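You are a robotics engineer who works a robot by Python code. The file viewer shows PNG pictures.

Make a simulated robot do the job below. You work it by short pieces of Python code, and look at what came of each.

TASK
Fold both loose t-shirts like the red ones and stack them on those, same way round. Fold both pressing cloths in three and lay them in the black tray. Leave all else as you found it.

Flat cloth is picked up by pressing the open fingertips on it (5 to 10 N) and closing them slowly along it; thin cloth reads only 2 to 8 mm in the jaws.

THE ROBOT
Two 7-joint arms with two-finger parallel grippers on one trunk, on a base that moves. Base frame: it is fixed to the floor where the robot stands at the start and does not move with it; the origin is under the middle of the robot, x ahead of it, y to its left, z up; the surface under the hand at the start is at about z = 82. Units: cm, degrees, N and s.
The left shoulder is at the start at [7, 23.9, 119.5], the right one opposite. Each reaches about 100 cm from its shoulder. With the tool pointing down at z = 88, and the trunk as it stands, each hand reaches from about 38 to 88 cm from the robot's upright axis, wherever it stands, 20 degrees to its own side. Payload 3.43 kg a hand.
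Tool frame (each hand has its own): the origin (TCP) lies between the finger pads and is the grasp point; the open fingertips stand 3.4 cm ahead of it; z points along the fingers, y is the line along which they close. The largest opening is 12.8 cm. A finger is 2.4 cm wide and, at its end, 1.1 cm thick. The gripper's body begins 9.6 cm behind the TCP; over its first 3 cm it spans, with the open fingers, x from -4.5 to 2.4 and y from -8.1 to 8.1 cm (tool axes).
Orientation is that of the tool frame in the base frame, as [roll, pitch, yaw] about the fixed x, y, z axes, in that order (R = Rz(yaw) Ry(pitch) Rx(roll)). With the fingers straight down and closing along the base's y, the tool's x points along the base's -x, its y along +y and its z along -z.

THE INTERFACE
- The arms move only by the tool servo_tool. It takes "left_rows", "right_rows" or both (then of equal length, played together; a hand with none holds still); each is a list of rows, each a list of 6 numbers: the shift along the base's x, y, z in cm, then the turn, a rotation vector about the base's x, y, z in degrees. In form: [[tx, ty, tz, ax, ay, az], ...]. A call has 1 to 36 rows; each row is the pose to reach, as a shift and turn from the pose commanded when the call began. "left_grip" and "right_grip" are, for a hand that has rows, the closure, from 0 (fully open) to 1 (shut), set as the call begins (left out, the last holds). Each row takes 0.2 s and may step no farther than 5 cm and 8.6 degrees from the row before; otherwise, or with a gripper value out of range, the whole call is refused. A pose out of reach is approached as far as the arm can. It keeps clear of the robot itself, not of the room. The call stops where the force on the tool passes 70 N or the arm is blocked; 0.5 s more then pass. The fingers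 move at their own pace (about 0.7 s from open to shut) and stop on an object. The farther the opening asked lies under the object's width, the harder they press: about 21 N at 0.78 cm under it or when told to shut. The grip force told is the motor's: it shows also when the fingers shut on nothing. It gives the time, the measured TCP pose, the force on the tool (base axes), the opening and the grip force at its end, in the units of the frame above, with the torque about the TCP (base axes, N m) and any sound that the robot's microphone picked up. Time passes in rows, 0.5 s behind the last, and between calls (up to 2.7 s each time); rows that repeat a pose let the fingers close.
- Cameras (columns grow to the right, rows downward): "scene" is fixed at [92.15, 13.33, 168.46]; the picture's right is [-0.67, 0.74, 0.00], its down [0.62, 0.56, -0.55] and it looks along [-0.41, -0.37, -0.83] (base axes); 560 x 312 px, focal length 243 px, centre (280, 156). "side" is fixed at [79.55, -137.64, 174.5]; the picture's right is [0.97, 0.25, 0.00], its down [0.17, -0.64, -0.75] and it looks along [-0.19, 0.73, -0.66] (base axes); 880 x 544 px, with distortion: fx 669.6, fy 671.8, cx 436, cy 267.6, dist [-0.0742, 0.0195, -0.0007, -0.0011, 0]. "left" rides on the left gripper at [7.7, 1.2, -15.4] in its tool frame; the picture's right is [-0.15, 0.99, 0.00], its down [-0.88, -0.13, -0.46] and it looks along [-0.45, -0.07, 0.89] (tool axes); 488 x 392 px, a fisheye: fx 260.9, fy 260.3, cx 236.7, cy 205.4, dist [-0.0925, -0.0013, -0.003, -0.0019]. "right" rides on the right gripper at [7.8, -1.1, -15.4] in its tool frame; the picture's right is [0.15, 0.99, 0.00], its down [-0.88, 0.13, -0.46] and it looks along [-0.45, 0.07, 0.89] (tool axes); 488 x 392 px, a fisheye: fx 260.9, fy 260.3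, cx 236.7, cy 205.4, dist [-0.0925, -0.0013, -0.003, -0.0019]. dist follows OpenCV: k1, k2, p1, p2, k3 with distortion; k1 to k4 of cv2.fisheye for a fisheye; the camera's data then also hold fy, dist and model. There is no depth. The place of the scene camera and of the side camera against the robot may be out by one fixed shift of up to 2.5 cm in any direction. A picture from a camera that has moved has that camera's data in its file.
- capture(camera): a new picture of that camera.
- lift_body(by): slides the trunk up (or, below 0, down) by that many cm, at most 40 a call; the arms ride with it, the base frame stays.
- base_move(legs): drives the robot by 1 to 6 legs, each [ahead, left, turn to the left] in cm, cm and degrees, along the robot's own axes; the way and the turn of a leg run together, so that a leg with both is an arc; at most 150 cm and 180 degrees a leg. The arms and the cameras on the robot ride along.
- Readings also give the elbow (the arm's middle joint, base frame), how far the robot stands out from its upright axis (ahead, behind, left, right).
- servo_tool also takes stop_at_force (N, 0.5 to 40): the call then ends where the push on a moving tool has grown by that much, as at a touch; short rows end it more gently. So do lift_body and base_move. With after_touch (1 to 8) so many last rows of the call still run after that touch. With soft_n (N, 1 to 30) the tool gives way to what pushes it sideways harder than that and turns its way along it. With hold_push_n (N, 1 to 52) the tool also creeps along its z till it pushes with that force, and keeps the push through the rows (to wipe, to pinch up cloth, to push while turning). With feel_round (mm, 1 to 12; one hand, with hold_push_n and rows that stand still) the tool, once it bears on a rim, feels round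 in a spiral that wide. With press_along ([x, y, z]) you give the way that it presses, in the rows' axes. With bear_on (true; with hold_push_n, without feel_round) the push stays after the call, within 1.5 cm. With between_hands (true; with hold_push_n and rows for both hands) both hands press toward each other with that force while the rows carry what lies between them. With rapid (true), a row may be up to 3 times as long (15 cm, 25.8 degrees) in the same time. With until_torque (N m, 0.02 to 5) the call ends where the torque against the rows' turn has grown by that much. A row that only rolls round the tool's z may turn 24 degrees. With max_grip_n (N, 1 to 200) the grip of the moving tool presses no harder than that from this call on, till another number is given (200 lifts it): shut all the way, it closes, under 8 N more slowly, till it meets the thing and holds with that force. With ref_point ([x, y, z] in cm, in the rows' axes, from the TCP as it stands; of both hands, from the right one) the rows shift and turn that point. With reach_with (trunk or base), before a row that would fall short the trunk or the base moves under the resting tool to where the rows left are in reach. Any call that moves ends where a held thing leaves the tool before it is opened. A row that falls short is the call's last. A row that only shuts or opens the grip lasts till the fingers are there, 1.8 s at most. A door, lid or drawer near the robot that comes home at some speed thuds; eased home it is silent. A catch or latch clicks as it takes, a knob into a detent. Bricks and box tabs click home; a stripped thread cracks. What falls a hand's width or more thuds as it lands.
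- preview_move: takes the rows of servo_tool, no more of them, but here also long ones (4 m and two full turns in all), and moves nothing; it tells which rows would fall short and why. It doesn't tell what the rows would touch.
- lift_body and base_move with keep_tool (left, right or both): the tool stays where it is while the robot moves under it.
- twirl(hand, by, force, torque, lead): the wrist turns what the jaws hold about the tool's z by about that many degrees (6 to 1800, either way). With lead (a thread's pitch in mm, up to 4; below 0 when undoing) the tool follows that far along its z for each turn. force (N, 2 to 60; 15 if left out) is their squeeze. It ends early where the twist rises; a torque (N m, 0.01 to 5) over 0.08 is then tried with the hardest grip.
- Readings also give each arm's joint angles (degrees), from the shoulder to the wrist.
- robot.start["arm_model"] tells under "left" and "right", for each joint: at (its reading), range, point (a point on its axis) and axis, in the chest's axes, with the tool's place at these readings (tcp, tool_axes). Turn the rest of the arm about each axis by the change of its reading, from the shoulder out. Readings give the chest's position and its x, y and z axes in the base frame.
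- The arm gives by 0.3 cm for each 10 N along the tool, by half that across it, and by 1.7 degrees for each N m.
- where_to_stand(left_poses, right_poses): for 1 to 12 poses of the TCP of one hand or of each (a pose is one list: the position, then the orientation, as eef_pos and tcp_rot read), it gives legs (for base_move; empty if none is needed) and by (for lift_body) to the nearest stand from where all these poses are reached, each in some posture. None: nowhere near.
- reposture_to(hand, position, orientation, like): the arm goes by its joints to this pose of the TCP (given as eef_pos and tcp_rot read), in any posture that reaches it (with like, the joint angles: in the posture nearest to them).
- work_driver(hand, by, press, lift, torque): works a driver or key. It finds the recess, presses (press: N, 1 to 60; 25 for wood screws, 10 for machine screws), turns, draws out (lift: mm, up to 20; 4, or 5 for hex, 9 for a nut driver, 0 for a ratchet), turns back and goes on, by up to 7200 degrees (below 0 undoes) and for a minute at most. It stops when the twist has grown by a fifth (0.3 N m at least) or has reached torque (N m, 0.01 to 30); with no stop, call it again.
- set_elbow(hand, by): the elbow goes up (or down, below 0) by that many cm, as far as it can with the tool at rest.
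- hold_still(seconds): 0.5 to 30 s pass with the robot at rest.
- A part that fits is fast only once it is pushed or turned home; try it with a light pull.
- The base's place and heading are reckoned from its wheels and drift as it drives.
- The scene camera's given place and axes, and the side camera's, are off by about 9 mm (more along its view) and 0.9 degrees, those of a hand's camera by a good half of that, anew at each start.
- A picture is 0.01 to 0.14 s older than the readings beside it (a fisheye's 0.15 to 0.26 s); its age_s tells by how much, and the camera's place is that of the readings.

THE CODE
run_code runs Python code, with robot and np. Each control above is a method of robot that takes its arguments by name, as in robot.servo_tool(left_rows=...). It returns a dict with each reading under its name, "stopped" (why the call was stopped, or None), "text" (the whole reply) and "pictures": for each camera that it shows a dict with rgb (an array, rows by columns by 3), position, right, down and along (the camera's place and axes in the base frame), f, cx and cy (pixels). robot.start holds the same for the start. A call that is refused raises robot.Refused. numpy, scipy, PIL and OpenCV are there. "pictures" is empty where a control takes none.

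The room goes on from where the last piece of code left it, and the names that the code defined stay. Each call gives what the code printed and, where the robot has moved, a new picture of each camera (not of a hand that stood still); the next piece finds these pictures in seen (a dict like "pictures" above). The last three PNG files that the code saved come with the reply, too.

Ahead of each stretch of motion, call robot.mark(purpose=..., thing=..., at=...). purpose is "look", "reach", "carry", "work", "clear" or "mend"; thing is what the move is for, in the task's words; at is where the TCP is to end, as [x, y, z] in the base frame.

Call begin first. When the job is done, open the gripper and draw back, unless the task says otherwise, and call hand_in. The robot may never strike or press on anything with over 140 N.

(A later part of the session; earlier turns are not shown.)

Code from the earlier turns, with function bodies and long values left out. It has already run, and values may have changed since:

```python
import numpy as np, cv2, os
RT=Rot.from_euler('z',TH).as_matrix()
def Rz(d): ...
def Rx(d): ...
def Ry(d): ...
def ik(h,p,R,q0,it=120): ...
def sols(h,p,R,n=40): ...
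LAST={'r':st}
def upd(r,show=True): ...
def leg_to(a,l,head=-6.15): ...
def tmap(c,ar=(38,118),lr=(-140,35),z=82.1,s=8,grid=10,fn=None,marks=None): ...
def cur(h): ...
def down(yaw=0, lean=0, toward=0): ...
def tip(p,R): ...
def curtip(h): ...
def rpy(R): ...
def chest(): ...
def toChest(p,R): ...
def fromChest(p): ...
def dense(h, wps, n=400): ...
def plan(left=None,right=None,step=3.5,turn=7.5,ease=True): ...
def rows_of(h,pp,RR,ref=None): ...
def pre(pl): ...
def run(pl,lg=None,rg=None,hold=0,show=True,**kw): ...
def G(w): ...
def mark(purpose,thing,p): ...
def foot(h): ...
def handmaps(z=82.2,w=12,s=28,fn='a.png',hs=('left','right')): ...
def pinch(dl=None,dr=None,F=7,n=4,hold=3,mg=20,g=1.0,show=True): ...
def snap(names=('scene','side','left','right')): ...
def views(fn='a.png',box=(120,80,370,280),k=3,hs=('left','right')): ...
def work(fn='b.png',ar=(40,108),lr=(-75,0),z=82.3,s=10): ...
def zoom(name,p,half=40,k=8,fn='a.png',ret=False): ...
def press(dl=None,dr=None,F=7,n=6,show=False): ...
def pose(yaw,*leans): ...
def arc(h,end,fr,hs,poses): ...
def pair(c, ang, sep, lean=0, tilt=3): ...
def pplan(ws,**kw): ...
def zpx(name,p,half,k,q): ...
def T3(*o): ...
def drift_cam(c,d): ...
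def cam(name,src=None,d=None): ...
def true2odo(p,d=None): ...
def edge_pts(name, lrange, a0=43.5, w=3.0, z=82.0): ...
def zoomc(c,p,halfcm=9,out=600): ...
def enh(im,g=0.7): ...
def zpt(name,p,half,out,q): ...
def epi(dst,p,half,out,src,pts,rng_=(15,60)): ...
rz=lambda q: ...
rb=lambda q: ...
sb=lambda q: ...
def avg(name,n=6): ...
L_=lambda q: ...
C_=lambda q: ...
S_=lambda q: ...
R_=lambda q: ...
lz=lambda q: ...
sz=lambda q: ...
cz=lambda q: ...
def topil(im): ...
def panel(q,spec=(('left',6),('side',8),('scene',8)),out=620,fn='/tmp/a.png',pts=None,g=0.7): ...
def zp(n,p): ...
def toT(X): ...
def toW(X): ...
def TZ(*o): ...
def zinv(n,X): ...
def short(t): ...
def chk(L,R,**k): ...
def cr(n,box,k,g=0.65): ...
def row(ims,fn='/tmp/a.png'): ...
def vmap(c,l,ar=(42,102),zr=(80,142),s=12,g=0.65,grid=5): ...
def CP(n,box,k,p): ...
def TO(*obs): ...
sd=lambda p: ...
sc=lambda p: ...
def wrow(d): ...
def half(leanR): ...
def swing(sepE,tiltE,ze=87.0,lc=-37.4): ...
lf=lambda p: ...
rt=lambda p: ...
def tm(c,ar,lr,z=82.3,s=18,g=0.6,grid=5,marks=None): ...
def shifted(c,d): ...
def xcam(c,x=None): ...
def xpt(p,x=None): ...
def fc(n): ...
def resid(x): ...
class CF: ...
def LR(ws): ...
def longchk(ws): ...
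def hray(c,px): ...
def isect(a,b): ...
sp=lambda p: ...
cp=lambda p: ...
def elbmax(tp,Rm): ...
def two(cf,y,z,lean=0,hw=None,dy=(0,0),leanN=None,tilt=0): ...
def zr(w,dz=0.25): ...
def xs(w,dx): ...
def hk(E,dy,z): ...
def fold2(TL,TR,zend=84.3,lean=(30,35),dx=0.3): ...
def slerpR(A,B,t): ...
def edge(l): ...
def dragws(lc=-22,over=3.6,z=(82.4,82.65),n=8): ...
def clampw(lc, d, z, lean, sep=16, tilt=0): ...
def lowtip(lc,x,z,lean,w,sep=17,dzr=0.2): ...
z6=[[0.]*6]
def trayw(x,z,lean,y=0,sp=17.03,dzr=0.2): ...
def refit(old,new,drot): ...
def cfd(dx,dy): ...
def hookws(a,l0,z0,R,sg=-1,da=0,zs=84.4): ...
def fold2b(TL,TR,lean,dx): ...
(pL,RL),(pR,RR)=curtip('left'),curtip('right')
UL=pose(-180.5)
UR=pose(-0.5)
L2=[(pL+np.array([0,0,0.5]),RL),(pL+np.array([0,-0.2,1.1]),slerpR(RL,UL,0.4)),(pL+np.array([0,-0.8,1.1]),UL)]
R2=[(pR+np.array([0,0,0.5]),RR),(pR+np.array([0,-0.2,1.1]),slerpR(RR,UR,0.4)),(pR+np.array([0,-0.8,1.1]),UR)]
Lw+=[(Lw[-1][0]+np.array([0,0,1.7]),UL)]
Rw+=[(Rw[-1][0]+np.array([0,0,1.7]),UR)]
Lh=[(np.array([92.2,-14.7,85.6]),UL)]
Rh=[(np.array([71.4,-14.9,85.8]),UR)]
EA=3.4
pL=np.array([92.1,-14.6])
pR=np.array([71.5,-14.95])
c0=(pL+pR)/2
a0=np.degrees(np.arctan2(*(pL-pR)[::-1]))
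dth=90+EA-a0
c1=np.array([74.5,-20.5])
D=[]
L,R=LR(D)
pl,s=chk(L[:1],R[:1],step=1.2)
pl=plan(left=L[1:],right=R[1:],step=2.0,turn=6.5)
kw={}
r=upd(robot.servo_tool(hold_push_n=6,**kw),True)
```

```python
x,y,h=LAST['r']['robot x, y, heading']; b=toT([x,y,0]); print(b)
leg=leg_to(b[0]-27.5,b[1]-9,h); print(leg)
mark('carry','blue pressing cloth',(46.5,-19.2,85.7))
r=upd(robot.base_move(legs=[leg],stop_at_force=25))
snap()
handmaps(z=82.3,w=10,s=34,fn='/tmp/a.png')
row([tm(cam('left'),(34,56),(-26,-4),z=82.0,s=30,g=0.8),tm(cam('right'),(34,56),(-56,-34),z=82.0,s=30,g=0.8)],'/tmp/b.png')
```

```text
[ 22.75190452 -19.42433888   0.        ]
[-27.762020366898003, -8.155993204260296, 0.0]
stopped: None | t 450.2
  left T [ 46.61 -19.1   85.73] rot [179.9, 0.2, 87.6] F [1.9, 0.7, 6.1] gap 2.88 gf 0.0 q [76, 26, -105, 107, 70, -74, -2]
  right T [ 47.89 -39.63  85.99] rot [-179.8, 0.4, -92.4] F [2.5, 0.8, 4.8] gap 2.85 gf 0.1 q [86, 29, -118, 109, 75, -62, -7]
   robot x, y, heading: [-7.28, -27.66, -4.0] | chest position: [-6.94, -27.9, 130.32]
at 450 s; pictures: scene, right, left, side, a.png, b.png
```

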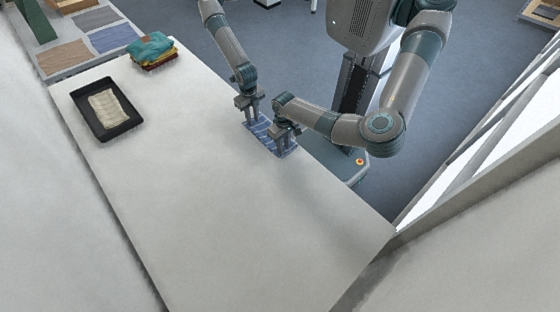

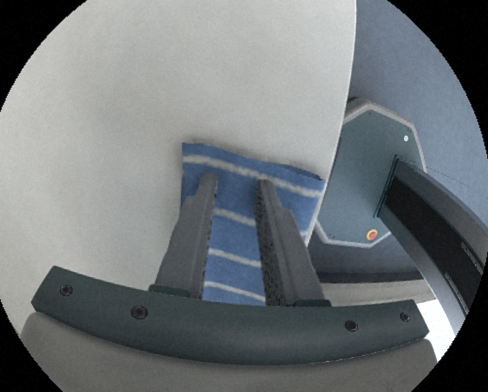

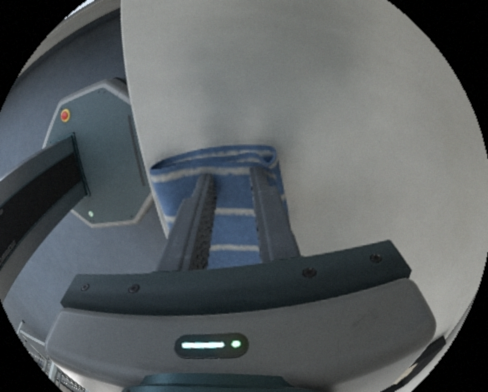

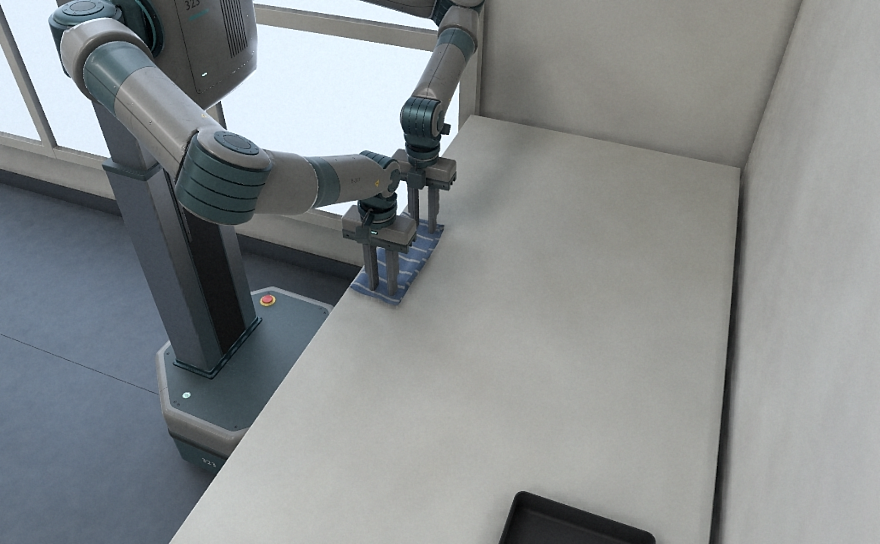

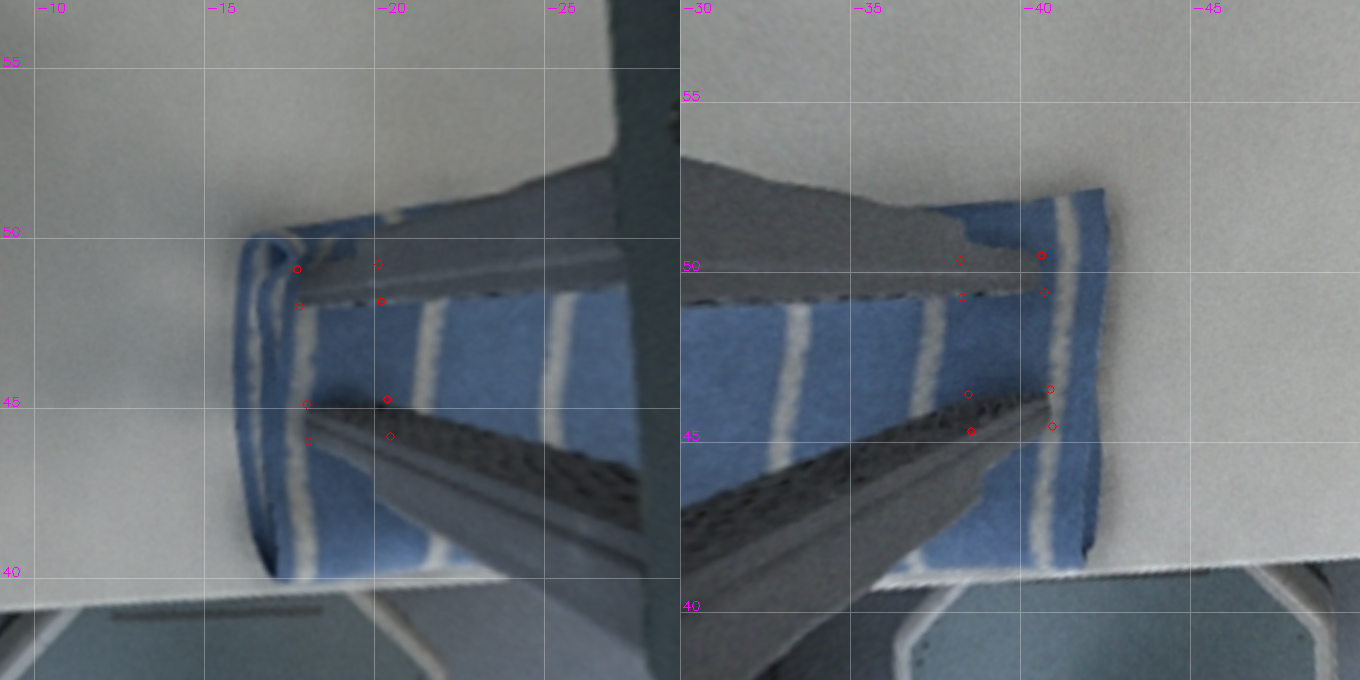

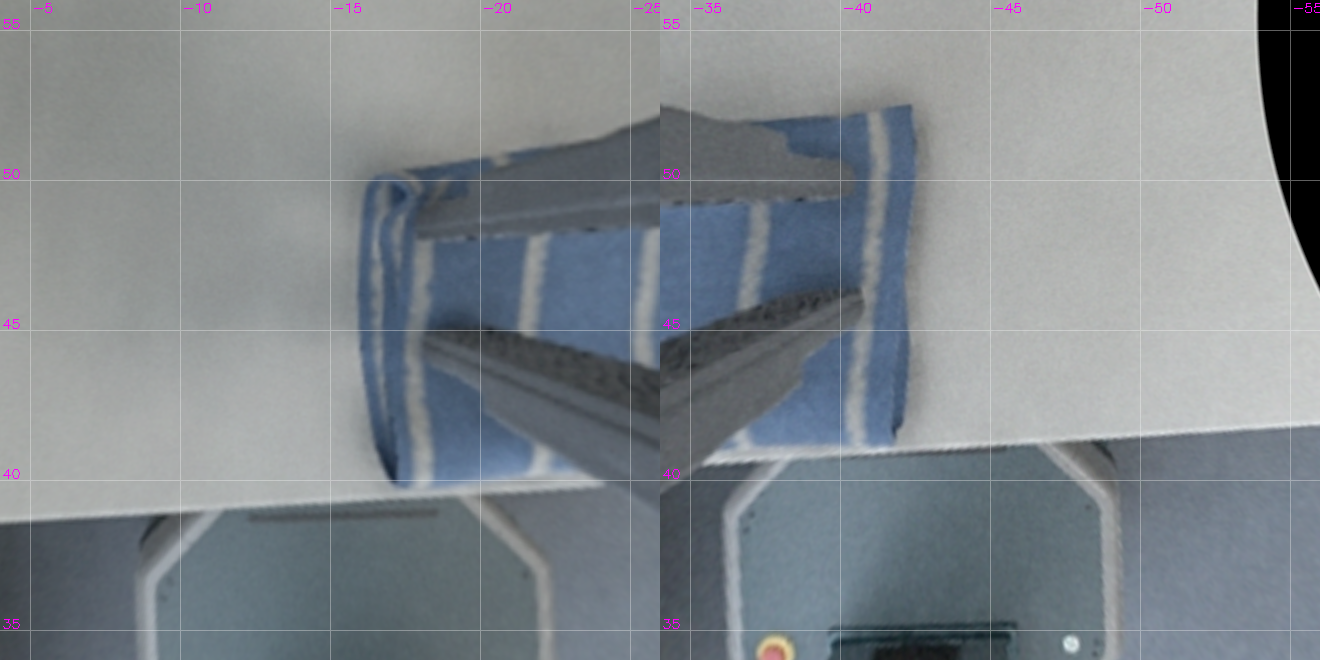

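```python
pe=np.array([-0.065,38.325]); EA=3.72; lc=-29.3
lean,w,zl,sep=50,7.8,-3.6,17
W=[lowtip(lc,-1.6,2.3,0,w,20.5),lowtip(lc,-3.9,2.3,lean*.35,w,19),lowtip(lc,-5.1,0.6,lean*.7,w,sep),lowtip(lc,-4.9,-2.0,lean*.95,w,sep),lowtip(lc,-3.1,zl+.1,lean,w,sep),lowtip(lc,-0.9,zl,lean,w,sep)]
W2=[lowtip(lc,-0.45,0.1,lean,w,sep),lowtip(lc,2.8,5.5,lean,0,sep),lowtip(lc,6,9.5,lean,0,sep),lowtip(lc,14,14,lean,0,sep),lowtip(lc,27,16,lean,0,sep)]
L,R=LR(W+W2); pl,s=chk(L,R,step=1.8,turn=6.5); print(s,len(pl['left'][0]),[elbmax(*q)[0][1] for q in L])
assert s=='OK'
(pL,RL),(pR,RR)=curtip('left'),curtip('right')
d=Rz(EA)@np.array([-4.1,0,0])
mark('carry','blue pressing cloth',pL+d+np.array([0,0,3.4]))
kw={h+'_rows':[[float(v) for v in np.r_[RT@(d*k),0,0,0]] for k in (0.2,0.5,0.8,1,1)]+[[float(v) for v in np.r_[RT@d+np.array([0,0,z]),0,0,0]] for z in (0.5,1.5)] for h in ('left','right')}
r=upd(robot.servo_tool(**kw),False); print(r['stopped'])
L,R=LR(W); pl,s=chk(L,R,step=1.6,turn=6.5); print(s,len(pl['left'][0]))
assert s=='OK'
mark('reach','blue pressing cloth',L[-1][0]-3.4*L[-1][1][:,2])
run(pl,lg=G(w),rg=G(w))
print(toT(LAST['r']['left_elbow']))
snap()
views('/tmp/a.png',box=(80,40,400,300),k=3)
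row([cr('side',(300,150,500,340),4,0.8),cr('scene',(210,70,350,190),6,0.8)],'/tmp/b.png')
```

```text
OK 33 [np.float64(14.5), np.float64(13.2), np.float64(10.5), np.float64(10.8), np.float64(11.3), np.float64(11.6), np.float64(11.2), np.float64(10.9), np.float64(10.9), np.float64(12.3), np.float64(12.7)]
None
OK 12
stopped: None | t 455.5
  left T [ 38.69 -20.91  83.64] rot [129.9, -0.1, 87.6] F [-2.8, 0.2, -1.0] gap 7.8 gf 0.1 q [64, 12, -130, 127, 4, -110, 42]
  right T [ 39.78 -37.93  83.76] rot [-129.8, -0.1, -92.4] F [0.0, 0.1, -1.5] gap 7.75 gf 0.2 q [59, 26, -125, 131, -8, -103, 28]
   left joints allow a turn about the tool's z of: [230.0, -230.0] | right joints allow a turn about the tool's z of: [250.0, -220.0] | robot x, y, heading: [-7.27, -27.66, -4.0] | chest position: [-6.92, -27.92, 130.41]
[ 38.91782566   3.79115366 110.3       ]
at 456 s; pictures: scene, right, left, side, a.png, b.png
```

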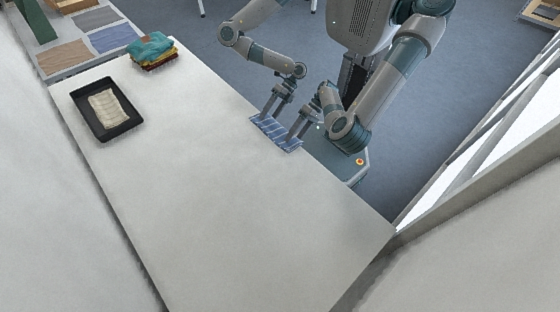

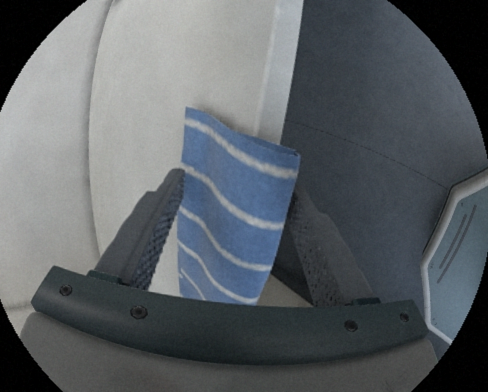

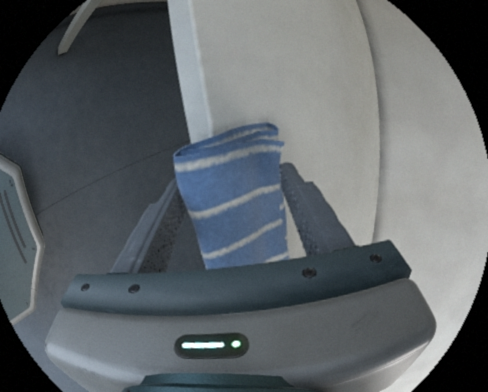

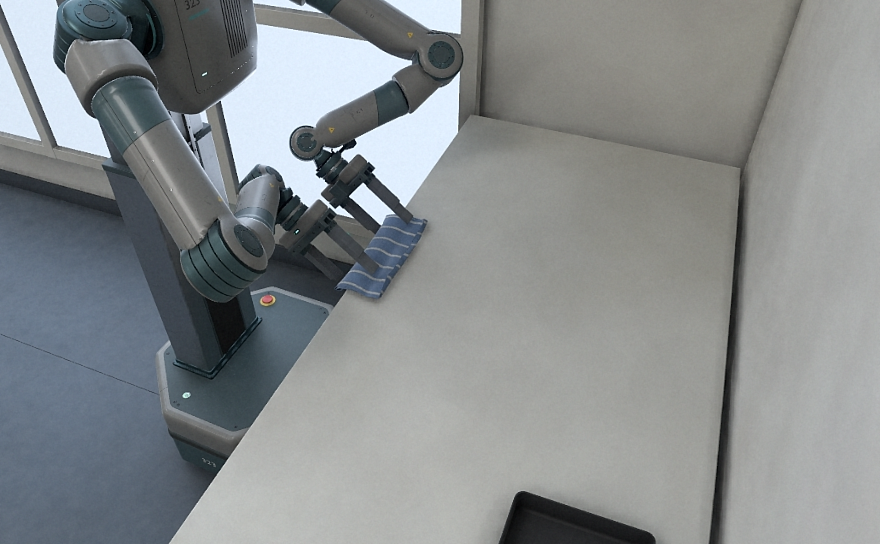

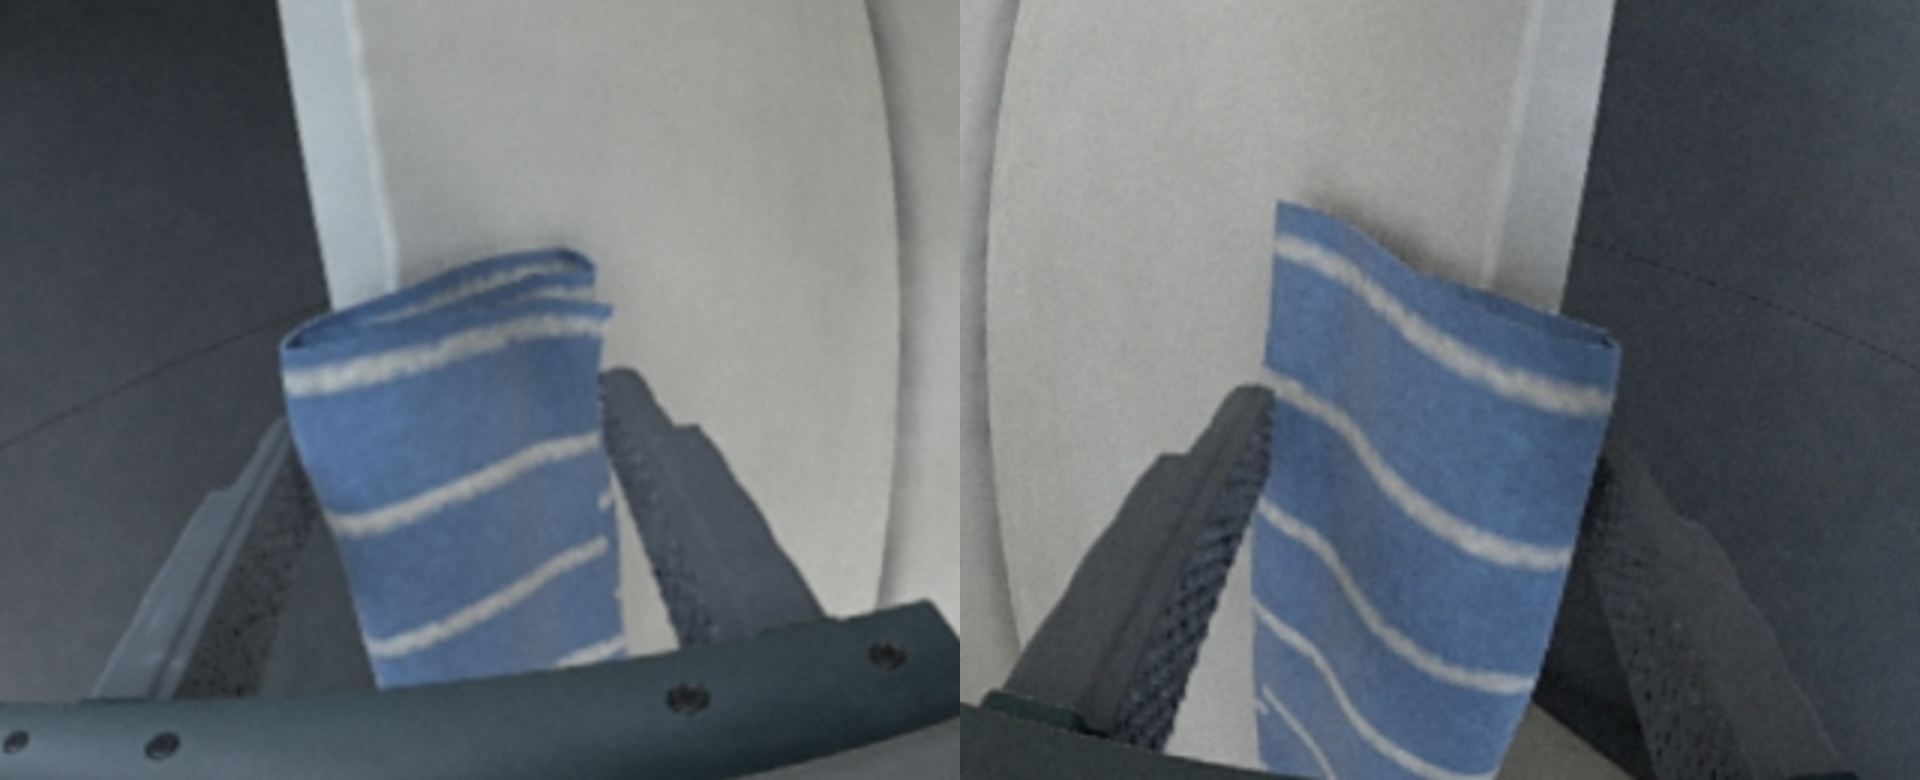

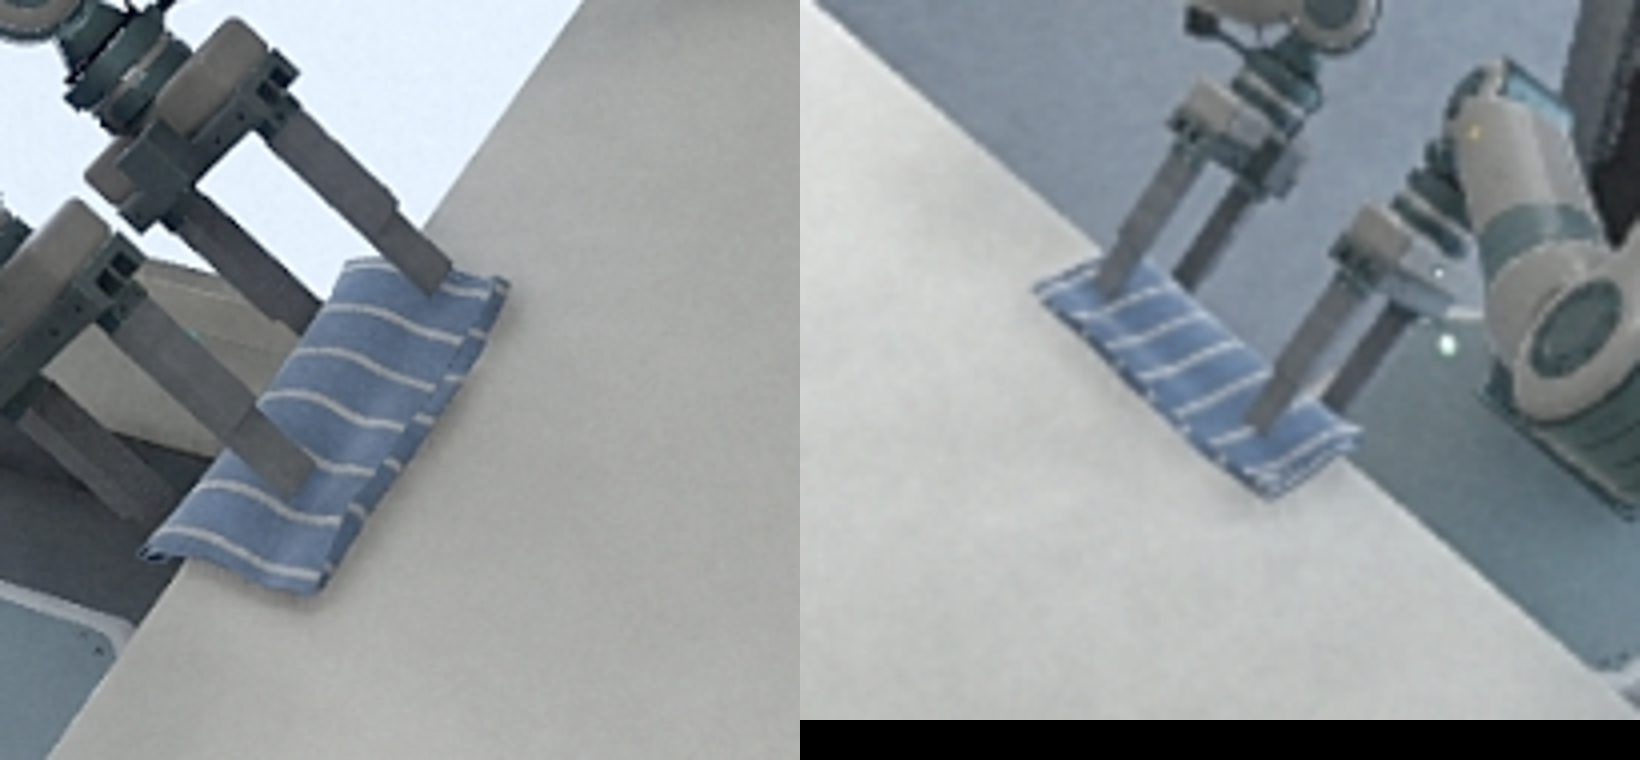

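```python
W=[lowtip(lc,-0.6,-2.0,lean,w,sep),lowtip(lc,-0.45,0.1,lean,w,sep)]
L,R=LR(W); pl,s=chk(L,R,step=1.1); assert s=='OK'
mark('reach','blue pressing cloth',L[-1][0]-3.4*L[-1][1][:,2])
r=run(pl,show=False); print(r['stopped'])
r=upd(robot.servo_tool(left_rows=z6,right_rows=z6,left_grip=1,right_grip=1,max_grip_n=20),True)
gaps=[v for k,v in r.items() if 'gap' in k or 'opening' in k]; print(gaps)
if len(gaps)==2 and min(gaps)>0.3:
    W=[lowtip(lc,2.8,5.5,lean,0,sep),lowtip(lc,6,9.5,lean,0,sep),lowtip(lc,14,14,lean,0,sep),lowtip(lc,29,15.5,lean-1,0,sep)]
    L,R=LR(W); pl,s=chk(L,R,step=2.2); assert s=='OK'
    mark('carry','blue pressing cloth',L[-1][0]-3.4*L[-1][1][:,2])
    run(pl,lg=1,rg=1,max_grip_n=200)
snap()
views('/tmp/a.png',box=(80,40,400,300),k=3)
row([cr('side',(400,140,600,330),4,0.8),cr('scene',(140,100,280,220),6,0.8)],'/tmp/b.png')
```

```text
None
stopped: None | t 457.9
  left T [ 39.11 -20.9   87.27] rot [130.1, 0.0, 87.5] F [-2.1, 0.6, -1.1] gap 0.33 gf 21.4 q [68, 13, -128, 132, 8, -112, 41]
  right T [ 40.24 -37.79  87.48] rot [-130.3, 0.2, -92.4] F [0.6, 0.8, -0.9] gap 0.34 gf 20.6 q [62, 27, -122, 136, -4, -106, 26]
   left joints allow a turn about the tool's z of: [240.0, -240.0] | right joints allow a turn about the tool's z of: [250.0, -230.0] | robot x, y, heading: [-7.26, -27.66, -4.0] | chest position: [-6.91, -27.91, 130.25]
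[0.33, 0.34]
stopped: None | t 461.7
  left T [ 66.09 -19.1   99.74] rot [130.7, 0.0, 87.6] F [-3.1, 0.4, -1.1] gap 0.33 gf 20.9 q [88, 22, -112, 108, 29, -76, 16]
  right T [ 67.16 -36.09  99.96] rot [-130.6, 0.1, -92.5] F [0.7, 1.3, -1.2] gap 0.34 gf 20.9 q [83, 30, -105, 110, 26, -74, 6]
   left joints allow a turn about the tool's z of: [220.0, -240.0] | right joints allow a turn about the tool's z of: [250.0, -210.0] | robot x, y, heading: [-7.26, -27.66, -4.0] | chest position: [-6.75, -27.9, 130.36]
at 462 s; pictures: scene, right, left, side, a.png, b.png
```

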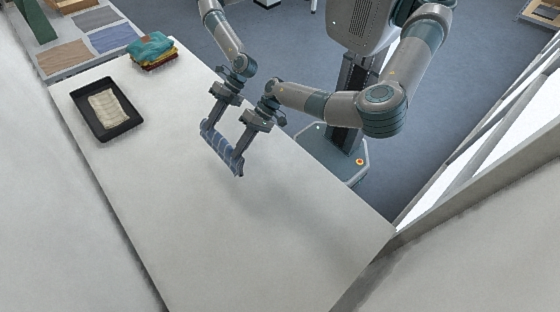

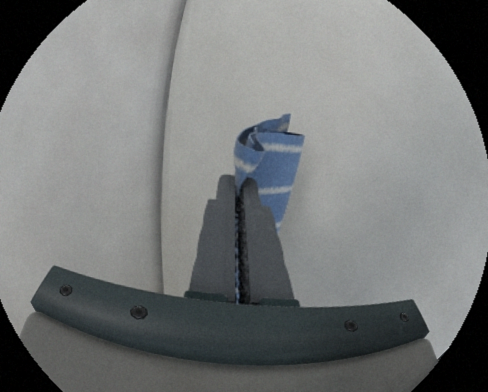

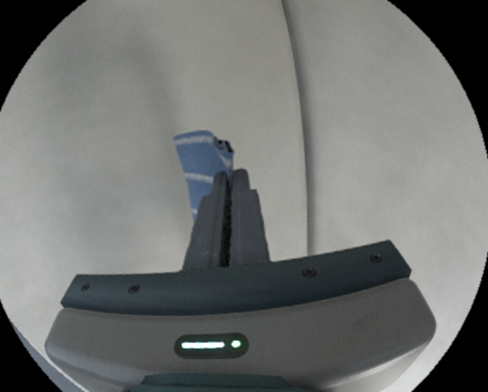

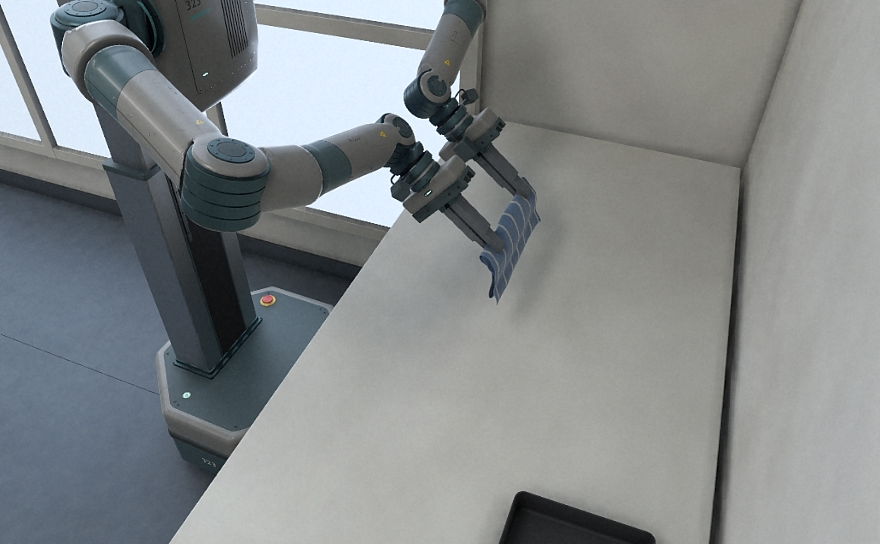

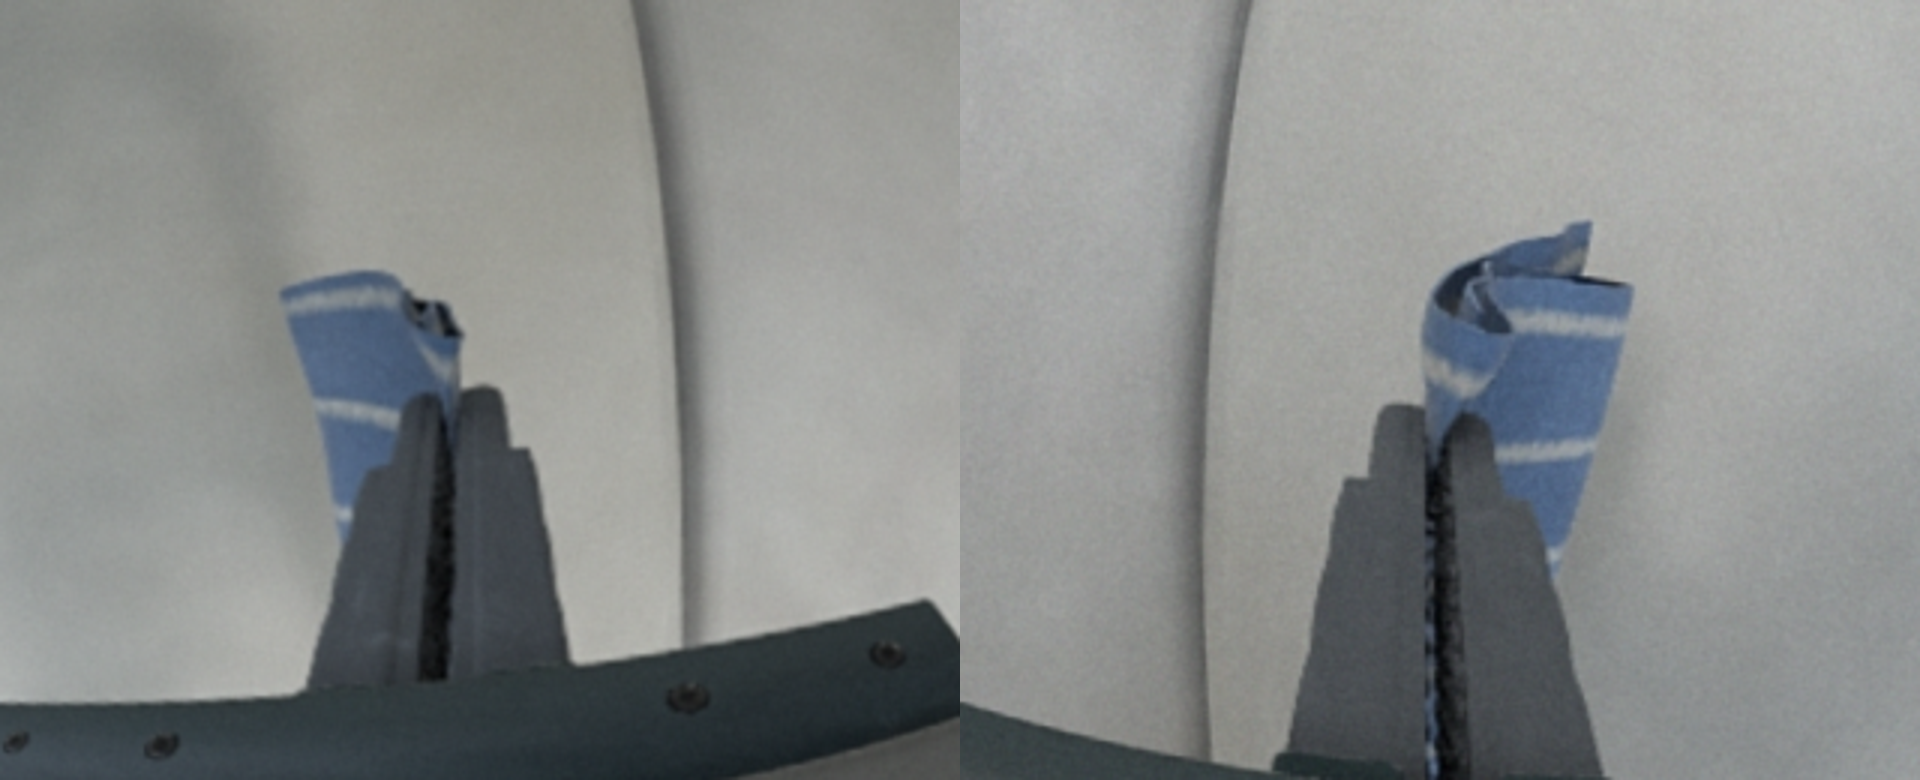

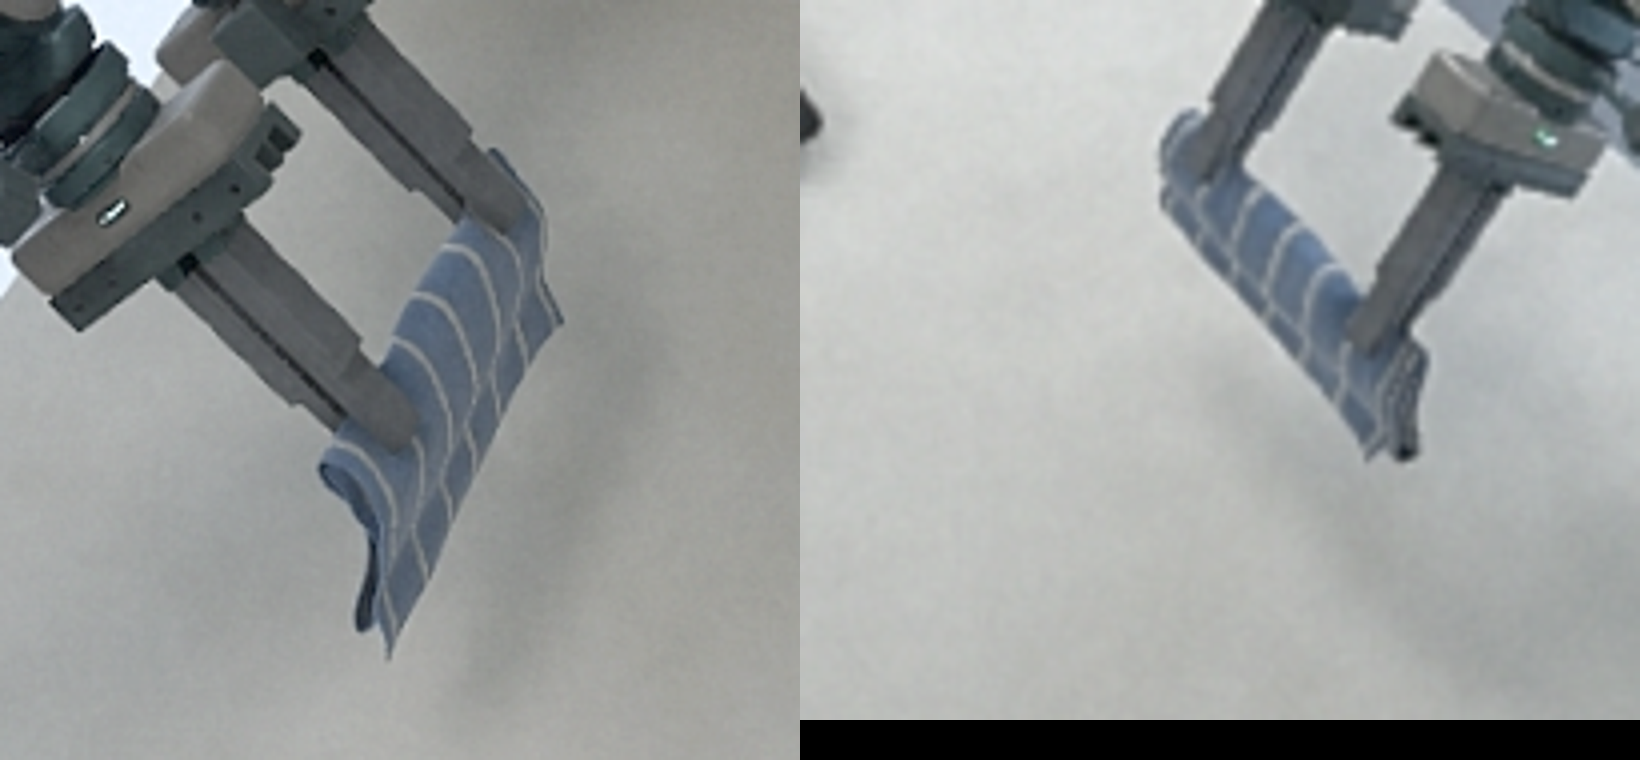

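```python
leg=leg_to(18,-88.3,-4.6); print(leg)
mark('carry','blue pressing cloth',(88.4,-79,99.7))
r=upd(robot.base_move(legs=[leg]))
snap()
print(curtip('left')[0],curtip('right')[0])
row([tm(cam('left'),(80,114),(-114,-66),z=86.5,s=18,g=0.5),tm(cam('right'),(80,114),(-114,-66),z=86.5,s=18,g=0.5)],'/tmp/a.png')
row([tm(cam('left'),(82,112),(-100,-68),z=82.8,s=24,g=0.55),tm(cam('right'),(82,112),(-114,-82),z=82.8,s=24,g=0.55)],'/tmp/b.png')
```

```text
[20.305775880155323, -60.708859981260424, -0.5999999999999996]
stopped: None | t 465.7
  left T [ 87.34 -79.85  99.65] rot [130.7, 0.0, 87.2] F [-2.1, 0.6, -1.4] gap 0.33 gf 20.9 q [88, 22, -112, 108, 29, -76, 16]
  right T [ 88.27 -96.88  99.89] rot [-130.6, 0.1, -92.9] F [0.7, 0.9, -0.4] gap 0.34 gf 21.2 q [83, 30, -105, 110, 26, -74, 6]
   robot x, y, heading: [7.32, -89.74, -4.7] | chest position: [7.86, -90.08, 130.36]
[ 89.91068074 -79.70232922  97.43286543] [ 90.84421369 -96.73115398  97.67737103]
at 466 s; pictures: scene, right, left, side, a.png, b.png
```

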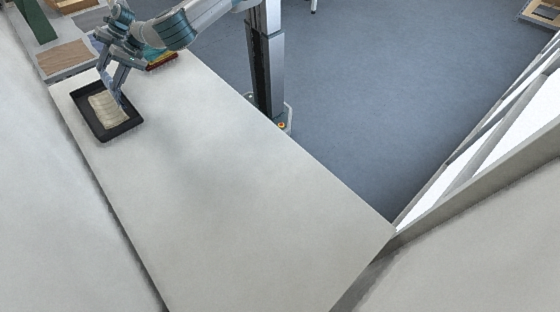

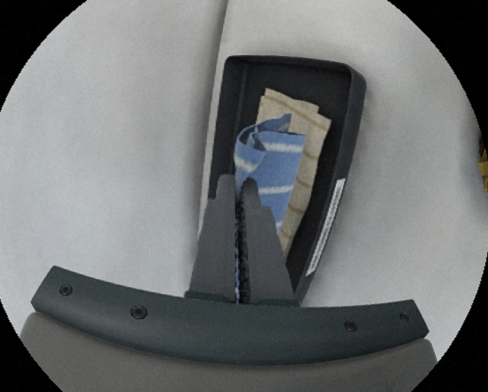

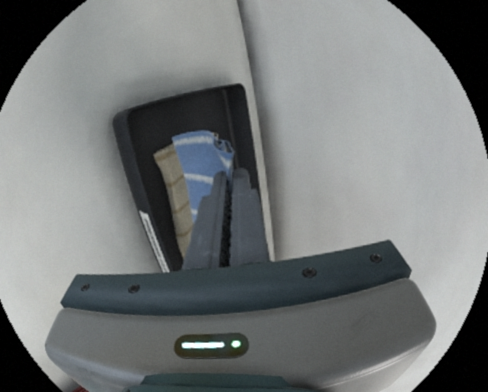

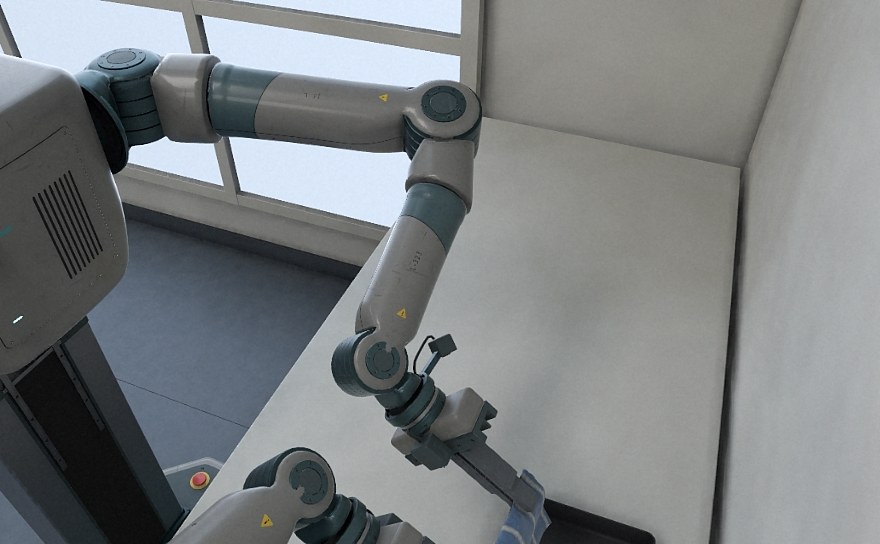

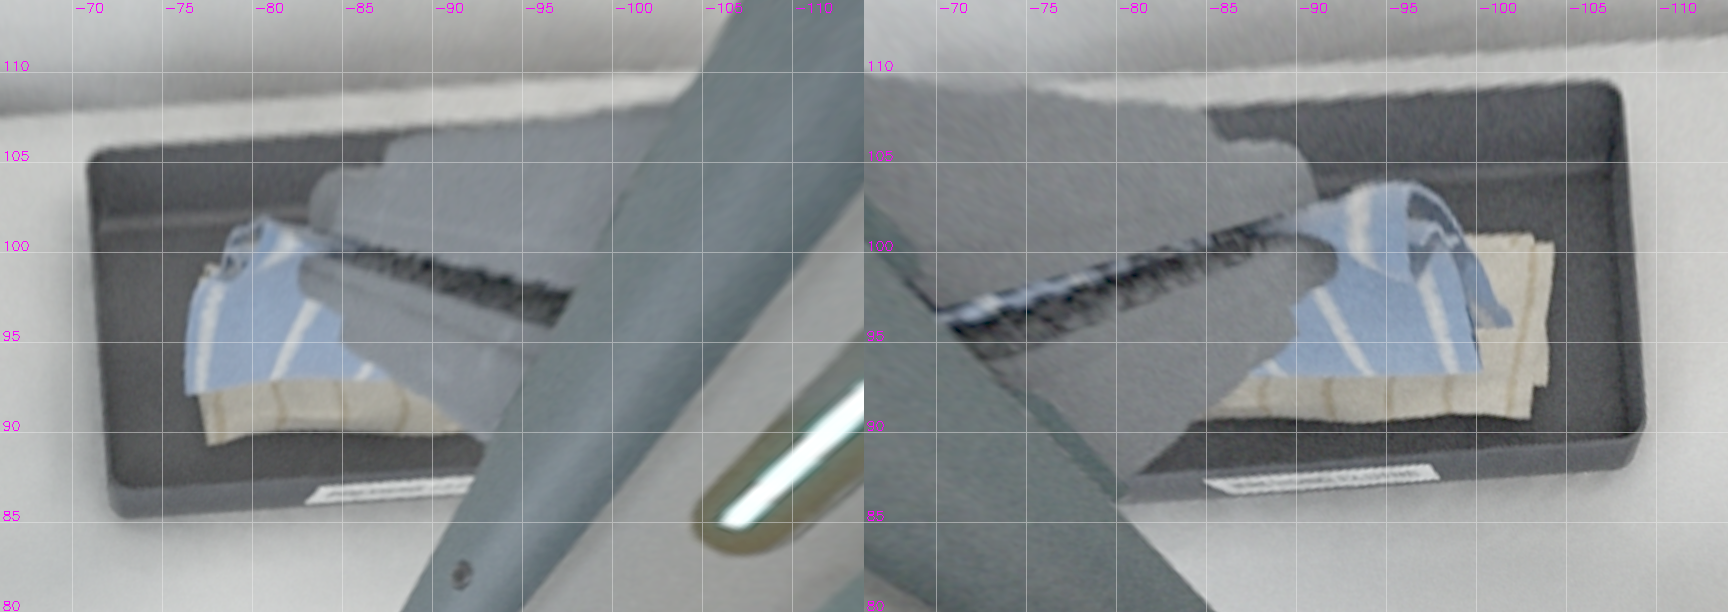

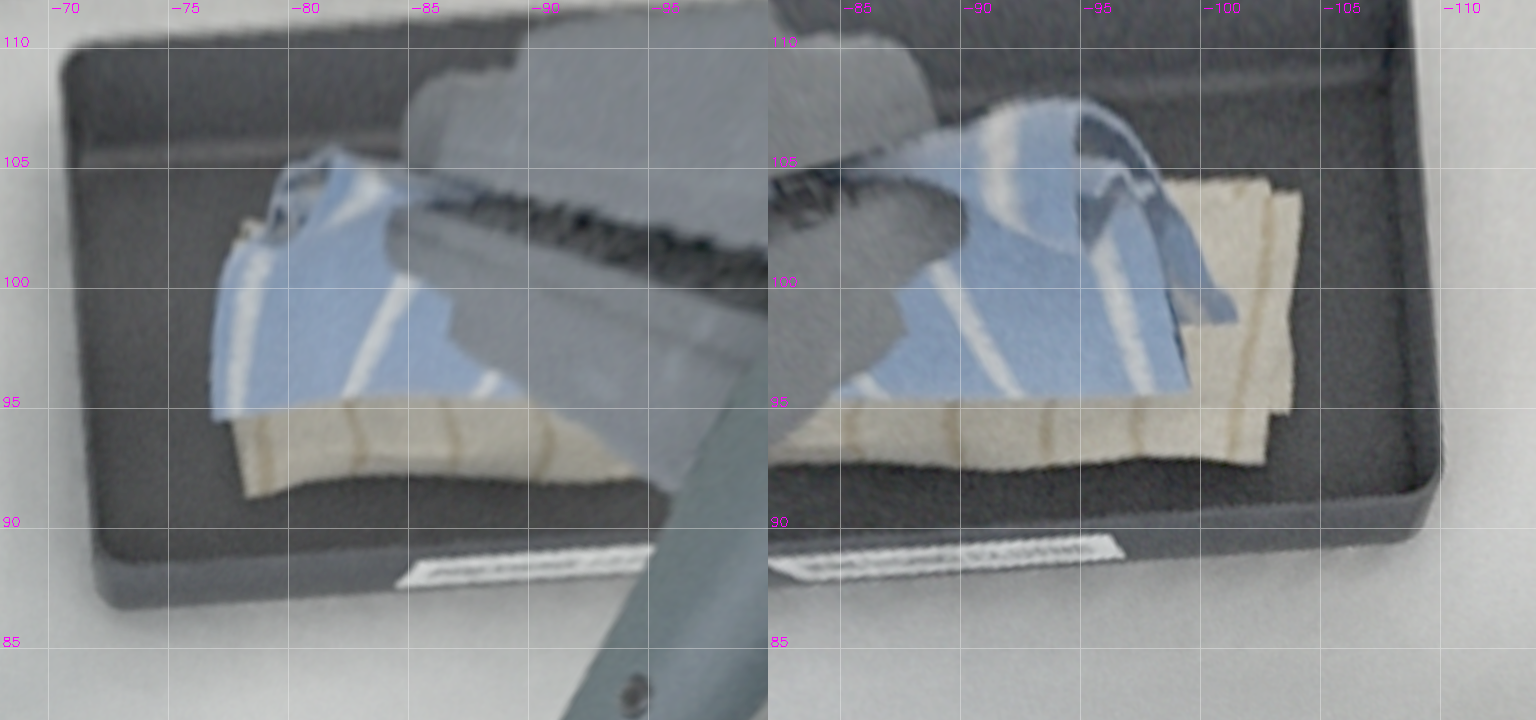

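```python
TC=np.array([98.1,-90.4]); TA=4.2
W=[trayw(-1.5,96.8,47,y=0.5),trayw(3.4,94.0,45),trayw(3.7,91.7,44),trayw(1.3,90.0,41),trayw(-1.2,87.6,38),trayw(-2.8,85.3,35)]
L,R=LR(W); pl,s=chk(L,R,step=1.5); print(s,len(pl['left'][0]))
assert s=='OK'
mark('carry','blue pressing cloth',L[-1][0]-3.4*L[-1][1][:,2])
run(pl)
snap()
views('/tmp/a.png',box=(80,20,400,300),k=3)
row([tm(cam('left'),(82,112),(-100,-68),z=83.5,s=24,g=0.55),tm(cam('right'),(82,112),(-114,-82),z=83.5,s=24,g=0.55)],'/tmp/b.png')
row([cr('scene',(50,40,170,150),7,0.7)],'/tmp/c.png')
```

```text
OK 17
stopped: None | t 470.1
  left T [ 92.71 -82.21  88.12] rot [145.2, 0.0, 88.1] F [-1.8, 0.6, -0.4] gap 0.33 gf 20.8 q [80, 14, -111, 81, 45, -60, 1]
  right T [ 93.96 -99.18  88.32] rot [-145.2, 0.0, -92.0] F [-0.4, 0.4, -0.8] gap 0.34 gf 21.0 q [79, 25, -107, 85, 43, -55, -10]
   left joints allow a turn about the tool's z of: [190.0, -240.0] | right joints allow a turn about the tool's z of: [260.0, -190.0] | robot x, y, heading: [7.32, -89.74, -4.7] | chest position: [7.88, -90.04, 130.42]
at 470 s; pictures: scene, right, left, side, a.png, b.png, c.png
```

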